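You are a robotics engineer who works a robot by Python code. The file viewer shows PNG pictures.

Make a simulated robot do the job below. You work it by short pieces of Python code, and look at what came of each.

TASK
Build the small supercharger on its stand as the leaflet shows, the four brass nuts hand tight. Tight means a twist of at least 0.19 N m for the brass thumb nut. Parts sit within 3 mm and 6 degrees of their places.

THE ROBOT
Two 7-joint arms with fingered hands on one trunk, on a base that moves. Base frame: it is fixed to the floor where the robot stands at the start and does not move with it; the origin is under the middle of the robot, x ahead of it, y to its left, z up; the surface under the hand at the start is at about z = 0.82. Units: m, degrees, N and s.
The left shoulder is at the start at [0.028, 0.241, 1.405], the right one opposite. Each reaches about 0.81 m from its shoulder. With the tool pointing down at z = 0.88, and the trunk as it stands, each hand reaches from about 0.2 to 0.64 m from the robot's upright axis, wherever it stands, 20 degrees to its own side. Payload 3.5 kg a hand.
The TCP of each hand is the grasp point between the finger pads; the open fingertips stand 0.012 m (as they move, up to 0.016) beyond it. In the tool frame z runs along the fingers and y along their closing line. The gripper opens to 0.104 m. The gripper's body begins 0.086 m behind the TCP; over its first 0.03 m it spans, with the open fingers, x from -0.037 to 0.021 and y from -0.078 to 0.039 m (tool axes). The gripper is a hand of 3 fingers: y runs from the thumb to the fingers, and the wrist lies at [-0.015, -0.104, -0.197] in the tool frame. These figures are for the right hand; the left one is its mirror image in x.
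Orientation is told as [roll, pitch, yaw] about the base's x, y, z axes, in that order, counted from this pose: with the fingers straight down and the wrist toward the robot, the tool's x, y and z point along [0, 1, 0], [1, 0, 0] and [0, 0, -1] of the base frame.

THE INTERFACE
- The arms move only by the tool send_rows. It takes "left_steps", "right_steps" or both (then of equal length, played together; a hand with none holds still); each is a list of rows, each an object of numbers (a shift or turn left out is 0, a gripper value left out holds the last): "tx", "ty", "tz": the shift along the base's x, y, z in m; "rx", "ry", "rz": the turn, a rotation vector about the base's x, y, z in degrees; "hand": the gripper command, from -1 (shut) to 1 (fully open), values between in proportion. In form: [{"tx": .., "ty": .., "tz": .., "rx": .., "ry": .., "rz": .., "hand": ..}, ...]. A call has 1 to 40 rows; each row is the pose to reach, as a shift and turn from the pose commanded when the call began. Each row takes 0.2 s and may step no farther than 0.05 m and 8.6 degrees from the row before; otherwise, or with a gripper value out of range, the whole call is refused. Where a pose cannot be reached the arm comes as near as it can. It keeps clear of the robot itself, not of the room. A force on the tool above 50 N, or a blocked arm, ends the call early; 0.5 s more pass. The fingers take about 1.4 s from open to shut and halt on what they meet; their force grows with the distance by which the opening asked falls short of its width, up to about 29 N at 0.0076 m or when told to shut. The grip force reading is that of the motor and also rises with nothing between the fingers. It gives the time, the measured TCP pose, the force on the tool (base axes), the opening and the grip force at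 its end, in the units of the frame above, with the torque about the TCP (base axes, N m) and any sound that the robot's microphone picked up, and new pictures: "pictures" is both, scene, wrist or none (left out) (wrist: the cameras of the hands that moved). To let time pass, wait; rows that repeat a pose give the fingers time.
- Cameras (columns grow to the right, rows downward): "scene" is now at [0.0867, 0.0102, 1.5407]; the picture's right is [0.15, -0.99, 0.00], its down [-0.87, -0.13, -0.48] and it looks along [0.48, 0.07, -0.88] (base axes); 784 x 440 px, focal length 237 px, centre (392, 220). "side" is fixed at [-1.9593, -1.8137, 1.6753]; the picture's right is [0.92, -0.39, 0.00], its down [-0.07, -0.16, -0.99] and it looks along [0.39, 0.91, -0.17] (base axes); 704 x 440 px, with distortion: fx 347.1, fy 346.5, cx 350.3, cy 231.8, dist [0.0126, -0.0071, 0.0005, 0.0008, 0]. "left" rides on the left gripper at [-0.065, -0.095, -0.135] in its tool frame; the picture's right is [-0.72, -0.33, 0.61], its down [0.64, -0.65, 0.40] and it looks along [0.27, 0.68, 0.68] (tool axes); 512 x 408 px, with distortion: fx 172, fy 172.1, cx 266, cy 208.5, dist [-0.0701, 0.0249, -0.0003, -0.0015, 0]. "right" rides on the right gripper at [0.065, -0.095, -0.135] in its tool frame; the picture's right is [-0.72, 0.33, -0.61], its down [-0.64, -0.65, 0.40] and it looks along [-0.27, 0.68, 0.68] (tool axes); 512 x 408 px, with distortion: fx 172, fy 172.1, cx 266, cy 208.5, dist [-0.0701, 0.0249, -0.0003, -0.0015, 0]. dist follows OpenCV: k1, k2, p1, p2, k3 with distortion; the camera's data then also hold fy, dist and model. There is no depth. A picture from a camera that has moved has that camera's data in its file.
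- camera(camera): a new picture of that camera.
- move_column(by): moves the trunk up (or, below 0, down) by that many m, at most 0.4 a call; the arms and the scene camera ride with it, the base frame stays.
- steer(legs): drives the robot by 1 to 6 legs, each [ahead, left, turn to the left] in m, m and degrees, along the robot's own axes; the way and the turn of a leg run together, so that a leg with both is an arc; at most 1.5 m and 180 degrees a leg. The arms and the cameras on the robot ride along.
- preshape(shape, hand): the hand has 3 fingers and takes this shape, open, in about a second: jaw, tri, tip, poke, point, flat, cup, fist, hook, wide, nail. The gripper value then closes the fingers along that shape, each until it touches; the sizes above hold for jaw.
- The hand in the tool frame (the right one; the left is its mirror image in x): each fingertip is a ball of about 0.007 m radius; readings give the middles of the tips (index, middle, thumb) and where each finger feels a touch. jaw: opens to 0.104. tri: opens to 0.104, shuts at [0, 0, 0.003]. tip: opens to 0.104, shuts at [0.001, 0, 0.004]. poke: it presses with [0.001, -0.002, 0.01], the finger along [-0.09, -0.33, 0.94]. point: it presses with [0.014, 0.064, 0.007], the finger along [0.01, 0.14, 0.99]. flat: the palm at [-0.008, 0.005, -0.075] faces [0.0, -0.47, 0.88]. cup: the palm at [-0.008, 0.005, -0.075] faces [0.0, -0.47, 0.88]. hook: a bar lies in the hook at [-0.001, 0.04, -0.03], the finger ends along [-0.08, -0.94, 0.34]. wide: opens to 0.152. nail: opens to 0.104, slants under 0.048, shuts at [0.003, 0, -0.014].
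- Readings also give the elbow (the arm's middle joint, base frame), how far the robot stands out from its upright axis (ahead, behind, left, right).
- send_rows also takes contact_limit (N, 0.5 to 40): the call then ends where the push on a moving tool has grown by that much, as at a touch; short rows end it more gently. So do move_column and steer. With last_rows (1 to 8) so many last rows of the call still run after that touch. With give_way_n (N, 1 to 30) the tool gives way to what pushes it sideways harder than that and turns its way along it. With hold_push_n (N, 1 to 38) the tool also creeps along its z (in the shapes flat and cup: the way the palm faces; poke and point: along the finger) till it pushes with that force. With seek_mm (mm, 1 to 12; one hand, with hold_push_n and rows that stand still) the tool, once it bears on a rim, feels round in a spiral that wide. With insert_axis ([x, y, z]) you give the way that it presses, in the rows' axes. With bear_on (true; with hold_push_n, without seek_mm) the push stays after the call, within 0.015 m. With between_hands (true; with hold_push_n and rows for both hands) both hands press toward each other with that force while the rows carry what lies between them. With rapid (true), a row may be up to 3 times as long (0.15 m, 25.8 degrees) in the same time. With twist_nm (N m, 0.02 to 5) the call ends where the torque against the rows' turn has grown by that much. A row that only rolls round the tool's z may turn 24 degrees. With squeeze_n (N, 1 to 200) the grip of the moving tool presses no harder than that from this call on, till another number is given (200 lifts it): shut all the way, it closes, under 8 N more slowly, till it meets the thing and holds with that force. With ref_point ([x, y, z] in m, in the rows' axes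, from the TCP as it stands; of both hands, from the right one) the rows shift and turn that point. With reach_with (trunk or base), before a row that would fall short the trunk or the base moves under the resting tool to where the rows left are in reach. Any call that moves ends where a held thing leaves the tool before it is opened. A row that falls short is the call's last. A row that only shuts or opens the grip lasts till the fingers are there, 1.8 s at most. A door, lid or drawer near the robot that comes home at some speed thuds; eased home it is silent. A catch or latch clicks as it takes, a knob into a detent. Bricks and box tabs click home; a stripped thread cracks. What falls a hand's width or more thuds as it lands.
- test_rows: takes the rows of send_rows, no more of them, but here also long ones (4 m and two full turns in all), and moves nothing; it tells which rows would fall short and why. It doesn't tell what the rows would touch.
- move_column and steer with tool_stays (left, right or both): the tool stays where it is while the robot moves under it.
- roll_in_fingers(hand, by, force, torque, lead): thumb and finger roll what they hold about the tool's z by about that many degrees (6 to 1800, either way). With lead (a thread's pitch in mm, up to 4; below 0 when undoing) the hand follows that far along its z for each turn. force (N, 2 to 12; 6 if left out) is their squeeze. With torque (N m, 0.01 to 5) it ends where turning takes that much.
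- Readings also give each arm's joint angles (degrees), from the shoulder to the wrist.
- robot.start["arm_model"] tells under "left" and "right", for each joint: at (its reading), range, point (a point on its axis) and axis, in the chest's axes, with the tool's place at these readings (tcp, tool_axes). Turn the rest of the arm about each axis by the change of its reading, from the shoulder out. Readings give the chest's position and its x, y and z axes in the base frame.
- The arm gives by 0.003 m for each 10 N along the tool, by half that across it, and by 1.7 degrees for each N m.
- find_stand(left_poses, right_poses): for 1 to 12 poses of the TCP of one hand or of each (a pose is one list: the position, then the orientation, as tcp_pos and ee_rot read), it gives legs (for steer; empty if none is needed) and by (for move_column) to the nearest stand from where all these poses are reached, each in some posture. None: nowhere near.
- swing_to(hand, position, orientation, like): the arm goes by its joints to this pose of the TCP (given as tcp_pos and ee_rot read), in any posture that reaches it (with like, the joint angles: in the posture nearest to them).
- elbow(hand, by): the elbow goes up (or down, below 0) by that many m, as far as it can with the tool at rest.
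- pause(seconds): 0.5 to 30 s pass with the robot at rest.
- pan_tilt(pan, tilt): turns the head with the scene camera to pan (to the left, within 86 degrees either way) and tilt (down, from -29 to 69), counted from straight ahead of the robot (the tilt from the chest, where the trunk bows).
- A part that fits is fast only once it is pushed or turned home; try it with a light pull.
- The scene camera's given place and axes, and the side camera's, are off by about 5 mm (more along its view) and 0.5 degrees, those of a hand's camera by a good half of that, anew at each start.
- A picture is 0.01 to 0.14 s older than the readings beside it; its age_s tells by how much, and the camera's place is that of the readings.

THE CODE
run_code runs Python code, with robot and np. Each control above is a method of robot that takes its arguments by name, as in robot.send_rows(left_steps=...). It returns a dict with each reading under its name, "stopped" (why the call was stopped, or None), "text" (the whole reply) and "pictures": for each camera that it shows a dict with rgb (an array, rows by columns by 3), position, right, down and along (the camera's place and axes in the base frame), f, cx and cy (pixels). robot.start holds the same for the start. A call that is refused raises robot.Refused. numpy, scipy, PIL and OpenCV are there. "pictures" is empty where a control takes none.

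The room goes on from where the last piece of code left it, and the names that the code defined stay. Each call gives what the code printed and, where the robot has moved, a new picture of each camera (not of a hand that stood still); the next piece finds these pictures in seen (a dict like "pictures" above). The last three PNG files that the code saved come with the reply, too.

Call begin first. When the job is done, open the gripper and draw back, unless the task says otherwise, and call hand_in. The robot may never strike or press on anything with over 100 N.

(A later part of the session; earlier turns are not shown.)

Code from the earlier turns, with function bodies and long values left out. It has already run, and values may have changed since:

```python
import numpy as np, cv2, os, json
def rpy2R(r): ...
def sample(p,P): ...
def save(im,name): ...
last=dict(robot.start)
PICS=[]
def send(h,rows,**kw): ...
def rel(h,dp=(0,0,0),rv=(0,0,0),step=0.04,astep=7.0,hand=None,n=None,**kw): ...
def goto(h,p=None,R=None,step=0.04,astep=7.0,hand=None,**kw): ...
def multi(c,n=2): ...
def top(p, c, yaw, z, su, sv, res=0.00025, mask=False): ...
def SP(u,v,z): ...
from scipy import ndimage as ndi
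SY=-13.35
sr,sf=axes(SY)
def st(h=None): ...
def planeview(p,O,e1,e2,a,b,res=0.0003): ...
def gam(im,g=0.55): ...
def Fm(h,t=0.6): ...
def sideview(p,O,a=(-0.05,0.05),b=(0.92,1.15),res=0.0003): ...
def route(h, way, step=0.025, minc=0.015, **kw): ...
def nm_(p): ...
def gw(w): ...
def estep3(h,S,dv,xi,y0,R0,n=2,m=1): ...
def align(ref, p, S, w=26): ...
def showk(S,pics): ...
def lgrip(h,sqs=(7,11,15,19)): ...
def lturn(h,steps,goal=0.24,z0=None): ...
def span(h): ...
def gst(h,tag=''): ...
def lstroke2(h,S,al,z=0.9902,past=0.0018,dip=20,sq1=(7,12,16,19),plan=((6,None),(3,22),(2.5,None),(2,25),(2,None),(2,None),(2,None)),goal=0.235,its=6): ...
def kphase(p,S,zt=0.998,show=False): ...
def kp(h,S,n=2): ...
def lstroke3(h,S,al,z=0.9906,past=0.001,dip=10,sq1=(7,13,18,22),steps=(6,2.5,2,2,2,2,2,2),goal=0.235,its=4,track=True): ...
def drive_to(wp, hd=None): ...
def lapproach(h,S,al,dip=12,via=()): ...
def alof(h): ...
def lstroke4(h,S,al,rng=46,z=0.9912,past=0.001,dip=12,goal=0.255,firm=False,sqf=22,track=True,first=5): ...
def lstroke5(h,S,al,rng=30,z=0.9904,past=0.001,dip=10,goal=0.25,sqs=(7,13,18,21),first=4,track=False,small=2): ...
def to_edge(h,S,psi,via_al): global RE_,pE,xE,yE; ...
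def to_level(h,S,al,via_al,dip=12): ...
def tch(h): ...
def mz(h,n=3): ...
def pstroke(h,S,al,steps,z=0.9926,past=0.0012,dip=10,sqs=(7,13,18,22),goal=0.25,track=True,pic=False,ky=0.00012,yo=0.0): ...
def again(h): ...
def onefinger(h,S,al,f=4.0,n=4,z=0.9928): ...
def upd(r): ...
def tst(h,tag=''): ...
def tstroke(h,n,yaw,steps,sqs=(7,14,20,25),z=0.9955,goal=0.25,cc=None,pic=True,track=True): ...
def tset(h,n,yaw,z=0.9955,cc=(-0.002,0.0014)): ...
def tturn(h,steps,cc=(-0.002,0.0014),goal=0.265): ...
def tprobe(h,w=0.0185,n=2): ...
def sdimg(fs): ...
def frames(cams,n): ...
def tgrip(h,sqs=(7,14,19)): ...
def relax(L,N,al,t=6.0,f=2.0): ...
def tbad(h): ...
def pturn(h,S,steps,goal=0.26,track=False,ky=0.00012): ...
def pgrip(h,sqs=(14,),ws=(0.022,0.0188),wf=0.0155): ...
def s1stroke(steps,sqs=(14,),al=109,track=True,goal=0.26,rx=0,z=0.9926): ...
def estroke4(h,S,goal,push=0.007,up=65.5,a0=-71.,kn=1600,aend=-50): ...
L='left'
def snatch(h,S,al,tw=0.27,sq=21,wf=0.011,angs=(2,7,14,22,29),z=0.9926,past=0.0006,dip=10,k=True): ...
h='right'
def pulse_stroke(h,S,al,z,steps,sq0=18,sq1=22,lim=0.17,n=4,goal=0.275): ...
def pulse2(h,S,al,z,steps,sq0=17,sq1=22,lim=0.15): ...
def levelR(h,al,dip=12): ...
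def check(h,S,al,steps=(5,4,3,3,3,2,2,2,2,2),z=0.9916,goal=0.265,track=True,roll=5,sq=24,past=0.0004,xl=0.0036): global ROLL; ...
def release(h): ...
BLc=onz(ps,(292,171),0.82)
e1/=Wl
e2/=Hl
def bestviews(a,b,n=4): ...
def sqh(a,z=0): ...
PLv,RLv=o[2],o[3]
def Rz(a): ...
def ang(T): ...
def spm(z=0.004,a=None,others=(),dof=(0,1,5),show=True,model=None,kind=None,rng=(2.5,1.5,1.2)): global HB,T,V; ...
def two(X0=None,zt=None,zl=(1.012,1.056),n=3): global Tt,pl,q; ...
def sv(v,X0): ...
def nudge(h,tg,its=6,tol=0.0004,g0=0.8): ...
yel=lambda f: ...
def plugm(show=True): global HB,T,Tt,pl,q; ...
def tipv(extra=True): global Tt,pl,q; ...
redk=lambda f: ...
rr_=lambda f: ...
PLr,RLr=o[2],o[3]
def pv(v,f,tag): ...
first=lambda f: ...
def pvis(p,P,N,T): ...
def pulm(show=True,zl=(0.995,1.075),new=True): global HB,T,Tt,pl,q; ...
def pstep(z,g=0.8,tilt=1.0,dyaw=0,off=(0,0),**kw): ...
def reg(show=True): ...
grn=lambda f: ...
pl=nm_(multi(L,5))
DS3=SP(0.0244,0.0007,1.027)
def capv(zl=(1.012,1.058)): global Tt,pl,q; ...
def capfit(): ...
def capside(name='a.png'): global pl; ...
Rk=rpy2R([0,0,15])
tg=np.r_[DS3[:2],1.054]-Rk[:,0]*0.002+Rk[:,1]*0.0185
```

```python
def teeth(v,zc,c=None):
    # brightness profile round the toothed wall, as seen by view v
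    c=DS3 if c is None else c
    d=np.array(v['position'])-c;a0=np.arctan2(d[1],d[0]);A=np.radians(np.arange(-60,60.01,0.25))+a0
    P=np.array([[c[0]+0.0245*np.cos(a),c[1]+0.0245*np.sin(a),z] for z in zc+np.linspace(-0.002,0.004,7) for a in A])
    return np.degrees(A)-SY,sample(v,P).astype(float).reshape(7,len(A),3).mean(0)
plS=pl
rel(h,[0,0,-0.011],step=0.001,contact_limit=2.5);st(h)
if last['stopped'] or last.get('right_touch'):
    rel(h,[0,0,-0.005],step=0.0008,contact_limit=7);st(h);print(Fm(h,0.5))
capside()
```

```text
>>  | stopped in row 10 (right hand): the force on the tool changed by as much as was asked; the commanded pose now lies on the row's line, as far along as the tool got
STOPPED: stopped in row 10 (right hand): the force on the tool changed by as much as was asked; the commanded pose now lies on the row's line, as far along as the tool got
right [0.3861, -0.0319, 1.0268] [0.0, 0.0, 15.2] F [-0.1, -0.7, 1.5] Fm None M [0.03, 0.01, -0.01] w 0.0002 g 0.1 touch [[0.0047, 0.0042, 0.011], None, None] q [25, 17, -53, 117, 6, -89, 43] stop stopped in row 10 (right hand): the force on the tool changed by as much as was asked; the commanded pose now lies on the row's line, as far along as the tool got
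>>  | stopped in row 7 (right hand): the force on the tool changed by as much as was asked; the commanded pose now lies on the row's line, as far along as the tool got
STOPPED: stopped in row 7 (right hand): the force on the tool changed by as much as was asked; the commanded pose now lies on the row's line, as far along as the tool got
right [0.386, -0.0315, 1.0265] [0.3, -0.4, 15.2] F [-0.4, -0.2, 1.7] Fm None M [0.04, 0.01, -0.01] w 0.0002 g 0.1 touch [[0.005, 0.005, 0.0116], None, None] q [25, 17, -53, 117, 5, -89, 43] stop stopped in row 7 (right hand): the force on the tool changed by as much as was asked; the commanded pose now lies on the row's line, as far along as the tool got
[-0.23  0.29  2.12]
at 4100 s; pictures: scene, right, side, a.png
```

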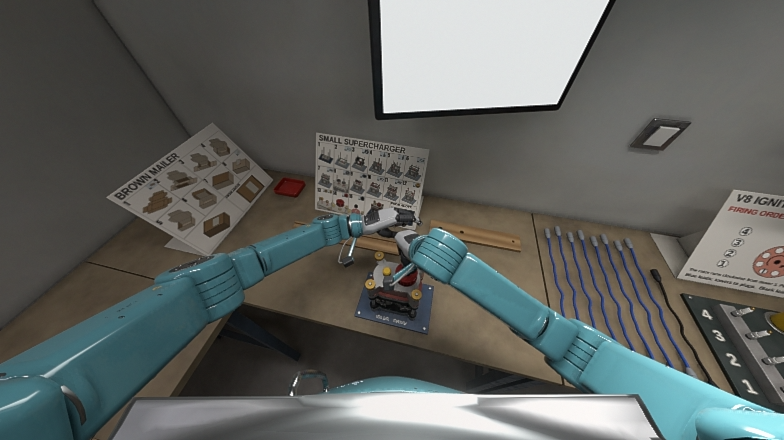

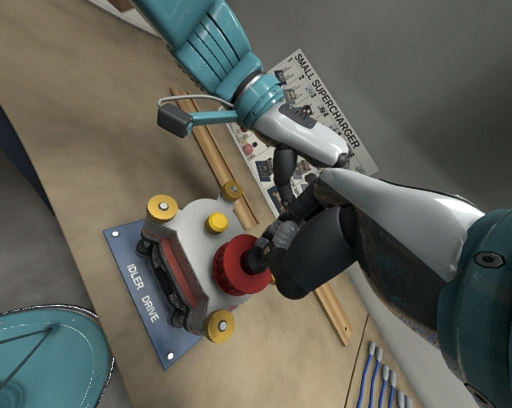

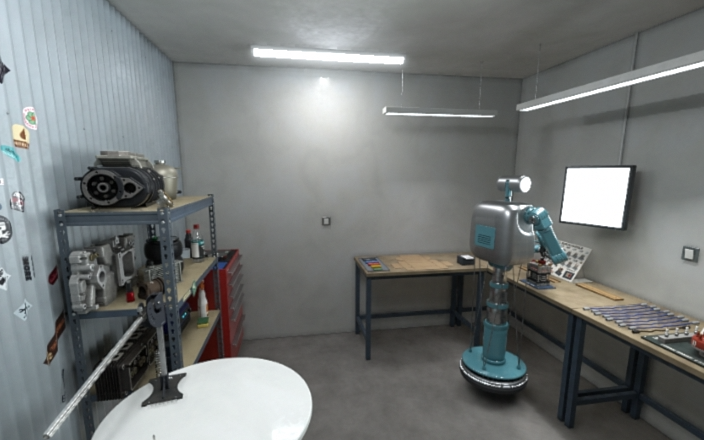

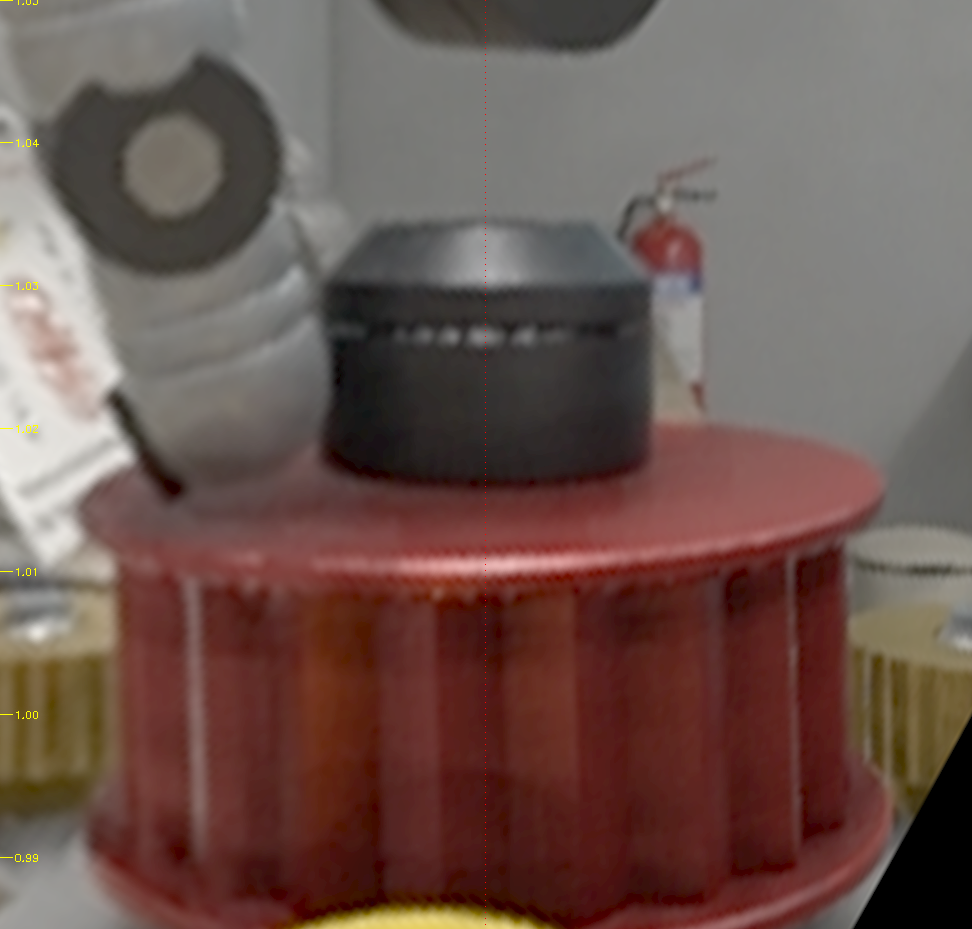

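```python
rel(h,Rk[:,0]*0.0010);st(h)
rel(h,[0,0,0.045]+Rk[:,1]*0.003,step=0.006,contact_limit=4);st(h)
capside()
refs=[p for p in PICS if p.get('h')=='left'][-40:]
a0,P0=teeth(plS,1.003);a1,P1=teeth(pl,1.003)
def shift(Pa,Pb):
    f=lambda P:(lambda g:g-ndi.gaussian_filter1d(g,40))(P.sum(1))
    x,y=f(Pa),f(Pb);ks=np.arange(-32,33);c=[np.dot(x[60:-60],np.roll(y,-k)[60:-60]) for k in ks];return ks[int(np.argmax(c))]*0.25
print('turn since before press',shift(P0,P1))
```

```text
right [0.3856, -0.033, 1.0279] [-0.3, 0.2, 15.2] F [0.6, -0.9, 2.7] Fm None M [0.04, 0.0, -0.04] w 0.0002 g 0.1 touch [[0.0048, 0.0047, 0.011], None, None] q [26, 17, -53, 117, 5, -89, 43] stop None
right [0.3888, -0.0311, 1.0707] [-0.2, 0.3, 15.2] F [0.5, 0.1, 0.3] Fm None M [-0.02, -0.03, -0.01] w 0.0002 g 0.1 touch None q [30, 15, -50, 121, 9, -97, 42] stop None
turn since before press 2.5
at 4102 s; pictures: scene, right, side, a.png
```

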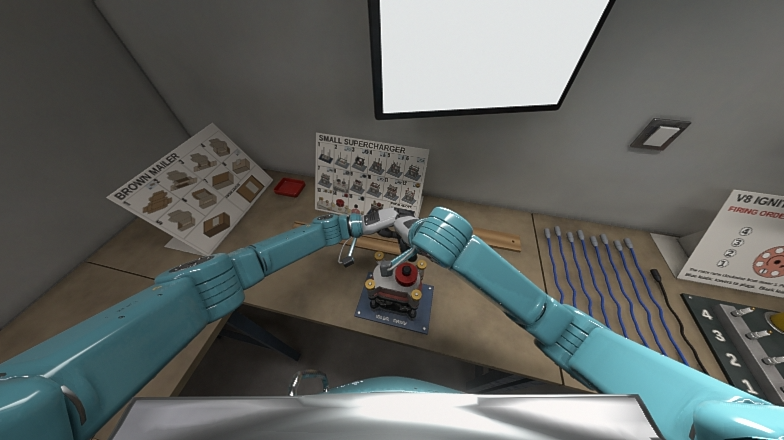

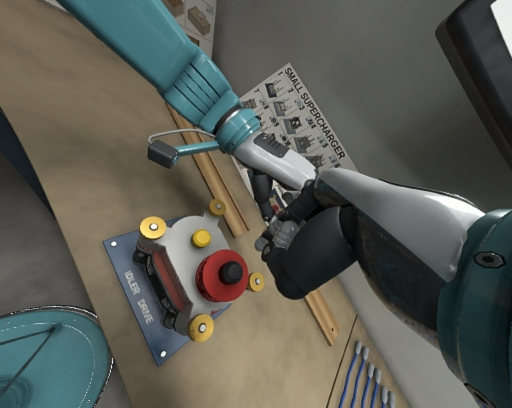

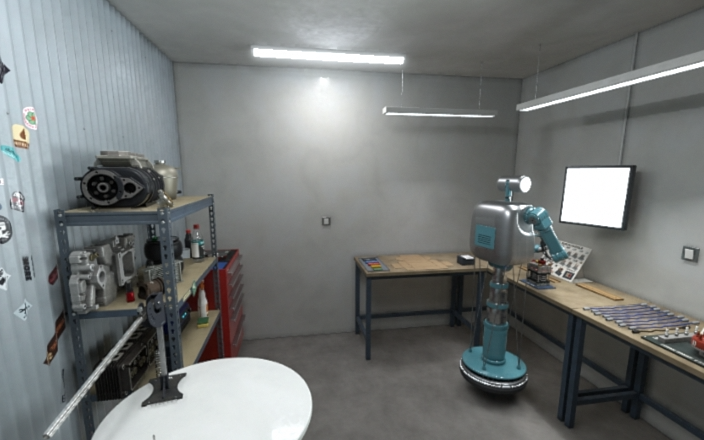

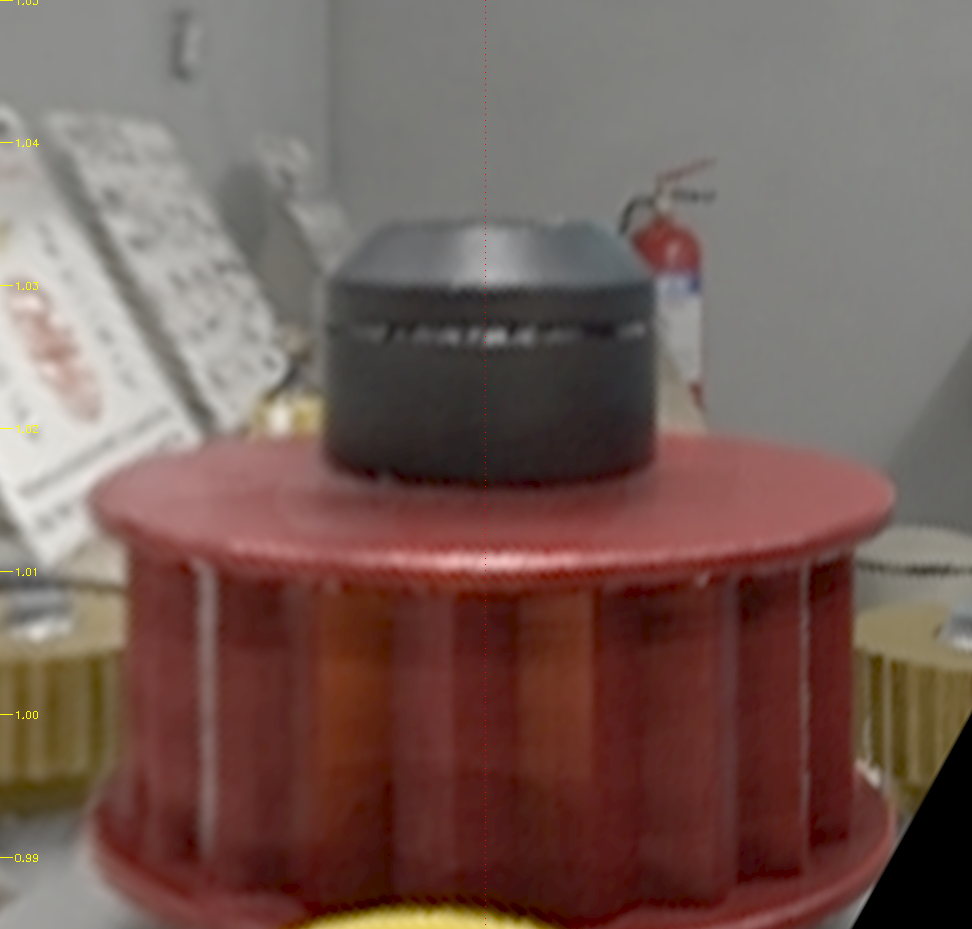

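```python
ok=route(h,[(SP(0.08,0.07,1.09),[0,0,15])],step=0.025,minc=0.02);st(h)
vt=nm_(multi(h,3))
ok=route(h,[(np.array([0.40,-0.20,1.09]),[0,0,10]),(np.array([0.36,-0.30,1.06]),[0,0,0])],step=0.03,minc=0.02);st(h)
ok=route(L,[(PLr+sf*0.02-sr*0.03+[0,0,0.06],RLr),(PLv-sr*0.14+[0,0,0.07],RLv)],step=0.025,minc=0.025);st(L)
vl=nm_(multi(L,3))
ims=[]
for a_,b_ in ((0.285,0.045),(0.37,0.045)):
    bv=bestviews(a_,b_,3);ims.append(planeview(PICS[bv[0][1]],BLc,e1,e2,(a_-0.06,a_+0.06),(-0.015,0.105),res=0.0002)[:600,:600])
ims.append(gam(top(vt,SP(0,0,0),SY,0.995,0.09,0.09,0.0003),0.7)[:600,:600])
save(np.hstack(ims),'a.png')
```

```text
worst (0.072, 'drive', 1, array([ 0.406, -0.069,  1.08 ]))
right [0.4243, -0.1056, 1.0912] [0.2, -0.2, 15.3] F [0.4, 0.0, 0.3] Fm None M [-0.01, 0.0, 0.0] w 0.0002 g 0.1 touch None q [30, 24, -40, 122, 20, -93, 35] stop None
worst (0.11, 'nuts', 0, array([ 0.416, -0.137,  1.091]))
goto err [ 0.0025  0.0005 -0.0024] [0.  0.3 0.2]
right [0.3619, -0.2986, 1.0594] [0.4, 0.1, 0.5] F [-0.6, 0.1, 0.5] Fm None M [0.02, -0.02, -0.01] w 0.0002 g 0.1 touch None q [-4, 55, -11, 134, 30, -75, 42] stop None
worst (0.062, 'nuts', 3, array([ 0.498, -0.044,  1.064]))
goto err [ 0.0011  0.0042 -0.0006] [ 0.1 -0.4 -0.1]
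left [0.5231, 0.1157, 1.131] [-4.7, -54.3, -50.7] F [-0.5, -1.1, -0.5] Fm None M [-0.04, -0.04, 0.0] w 0.0421 g 0.1 touch None q [41, 47, -60, 89, 0, 22, 59] stop None
at 4109 s; pictures: scene, right, left, side, a.png
```

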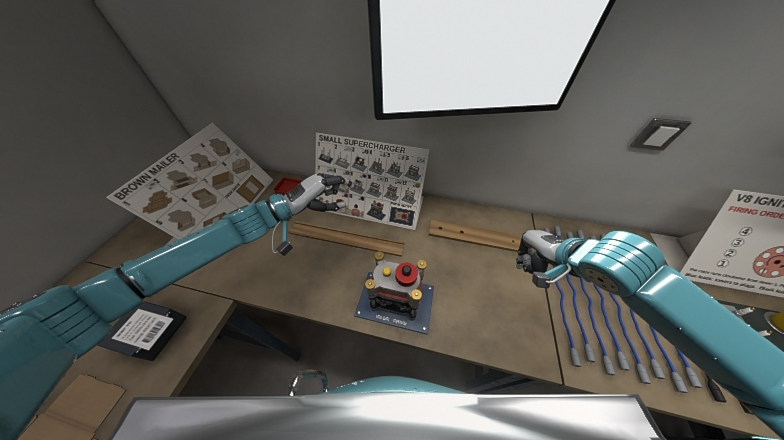

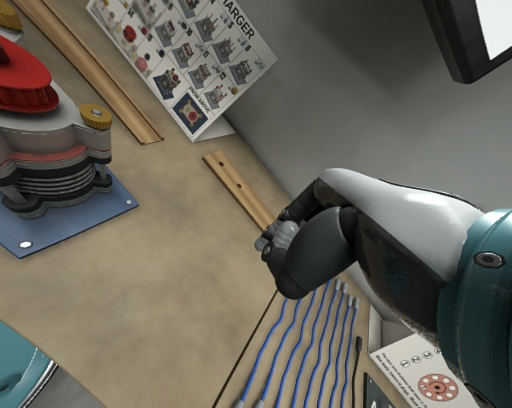

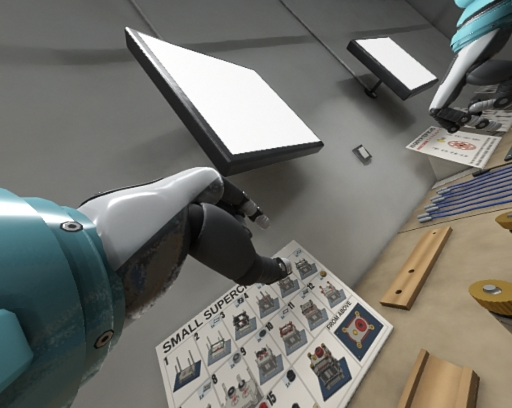

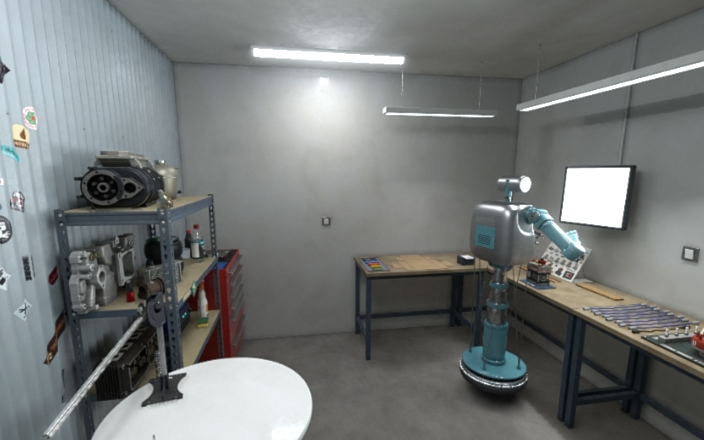

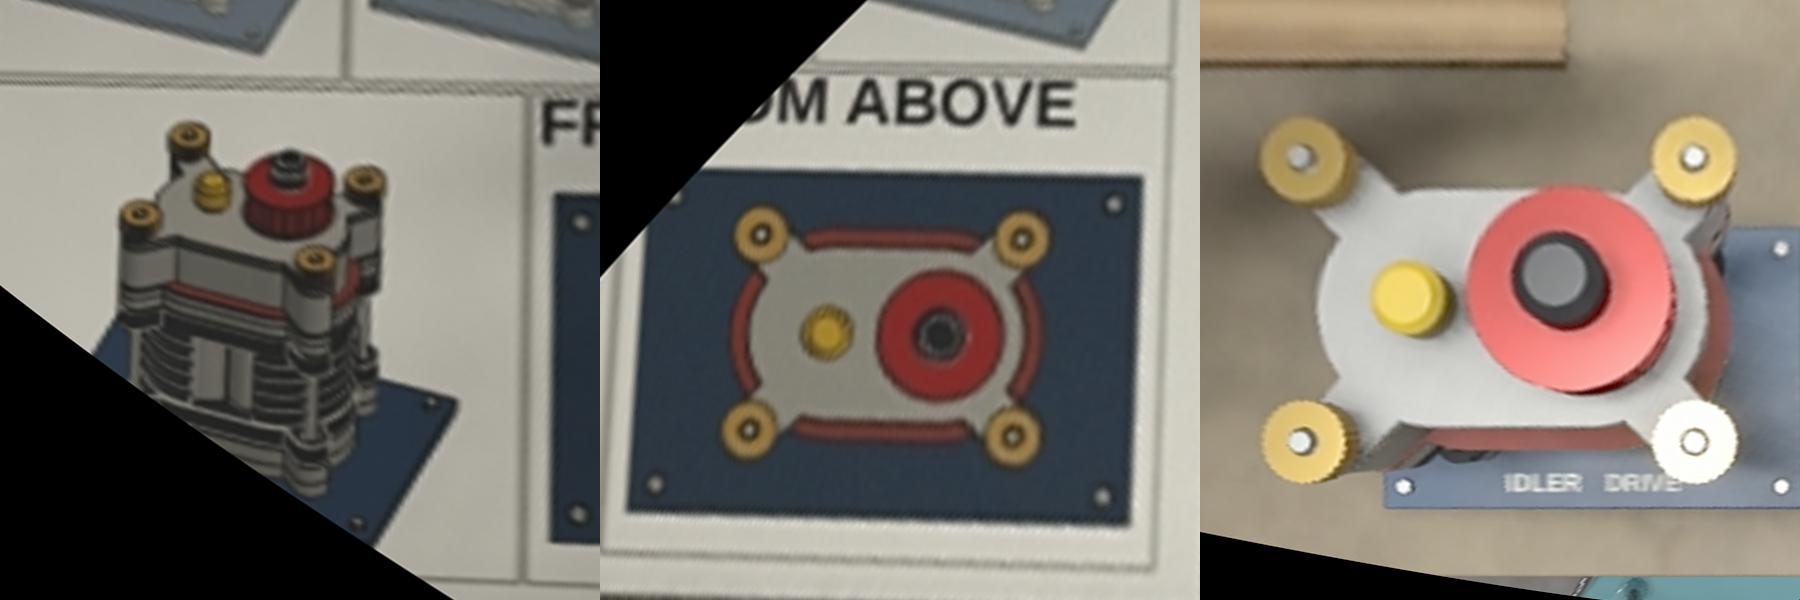

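```python
ok=route(L,[(SP(-0.24,0.03,1.14),RLv)],step=0.03,minc=0.03);st(L)
upd(robot.preshape(shape='jaw',hand=h));upd(robot.preshape(shape='jaw',hand=L))
send(h,[{'hand':1}]*3);send(L,[{'hand':1}]*3)
r=upd(robot.steer(legs=[[-0.15,0,0]]));print(r['stopped']);upd(robot.pause(seconds=2));st(h);st(L)
ps=multi('scene',3);vr=nm_(multi(h,3));vl=nm_(multi(L,3))
out=[]
for v in (ps,vr,vl):
    out.append(gam(sideview(v,SP(0,0,0.93),a=(-0.11,0.11),b=(0.78,1.08),res=0.00035),0.7)[:850,:620])
save(np.hstack(out),'a.png'); print(last['text'][-200:])
```

```text
worst (0.175, 'nuts', 1, array([0.502, 0.149, 1.134]))
goto err [ 0.0008 -0.0031 -0.001 ] [ 0.1  0.2 -0.1]
left [0.4575, 0.2173, 1.141] [-4.0, -54.7, -51.3] F [-0.9, -0.2, 0.7] Fm None M [-0.04, -0.02, -0.02] w 0.0421 g 0.1 touch None q [26, 65, -50, 99, 7, 32, 54] stop None
None
right [0.217, -0.2986, 1.0593] [0.3, 0.2, 0.6] F [-0.7, -0.4, 0.2] Fm [0.05, 0.01, 0.14] M [0.02, 0.01, 0.02] w 0.1029 g 0.0 touch None q [-4, 55, -11, 134, 29, -75, 42] stop None
left [0.31, 0.2176, 1.1404] [-4.0, -54.7, -51.3] F [0.2, -0.3, 0.2] Fm [-0.01, -0.03, 0.12] M [-0.01, 0.03, 0.02] w 0.0964 g 0.0 touch None q [26, 65, -50, 99, 7, 32, 54] stop None
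0.562]
chest position: [-0.1434, 0.0024, 1.3915]
chest axes: [[0.9996, 0.0064, -0.0269], [-0.0064, 1.0, 0.0], [0.0269, 0.0002, 0.9996]]
head pan, tilt: [0.0, 50.0]
stops so far: 3, the hardest at 61 N
at 4125 s; pictures: scene, right, left, side, a.png
```

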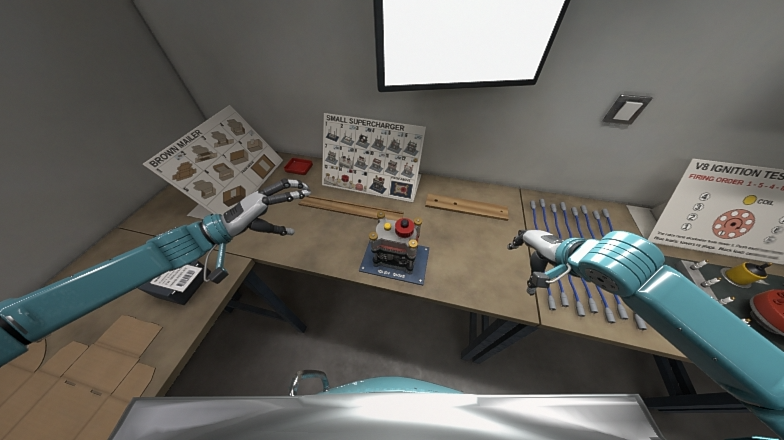

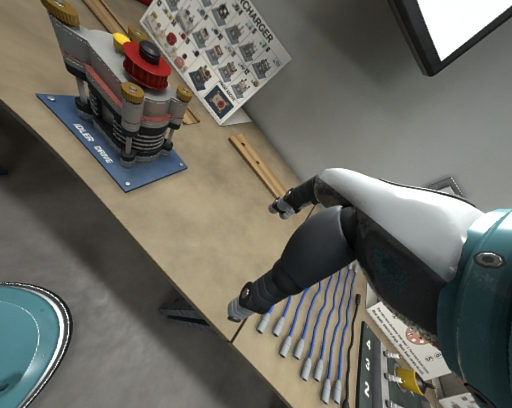

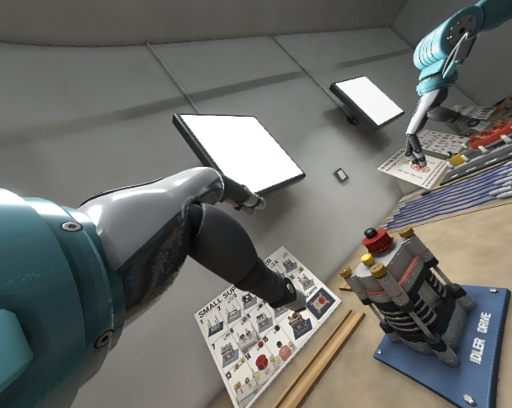

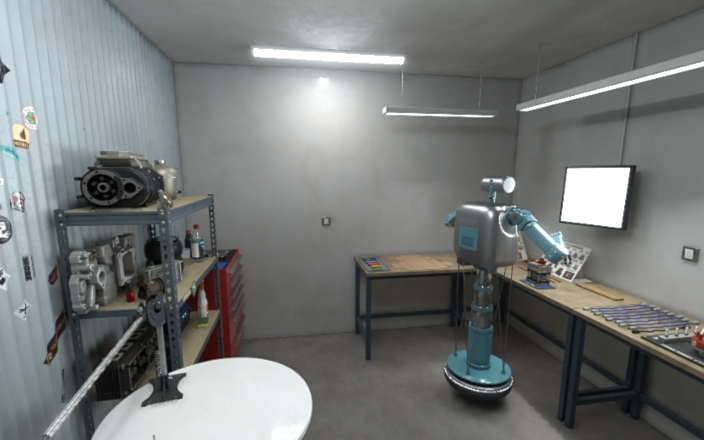

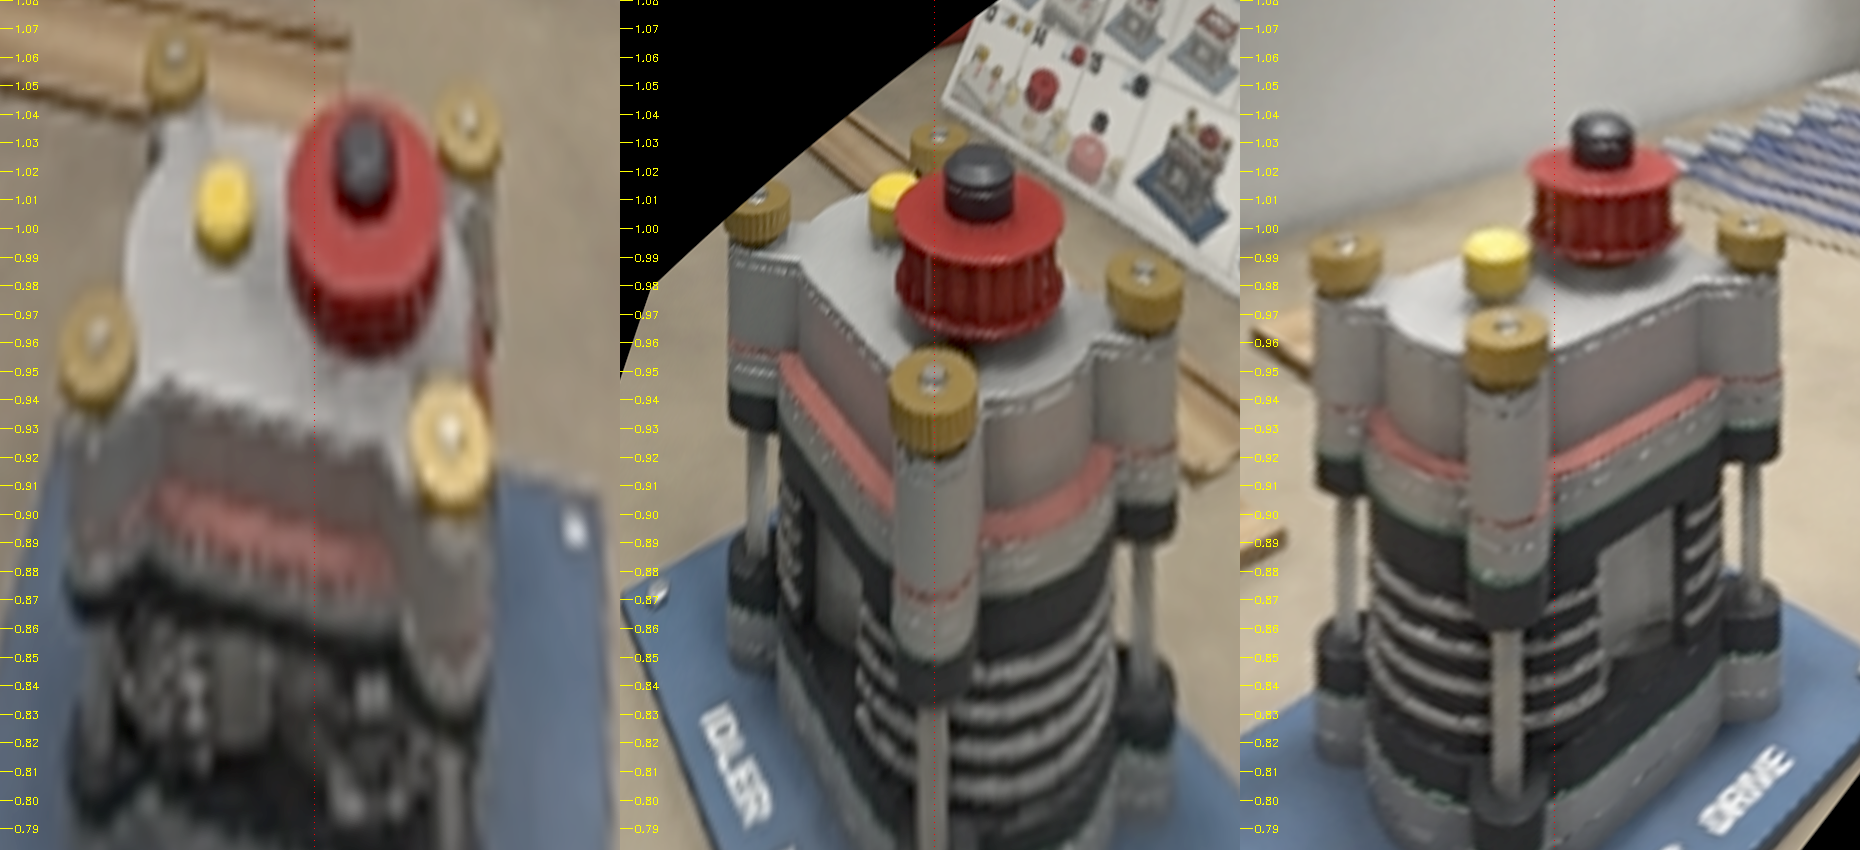

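Request:
hand_in()

```text
Handed in.
```

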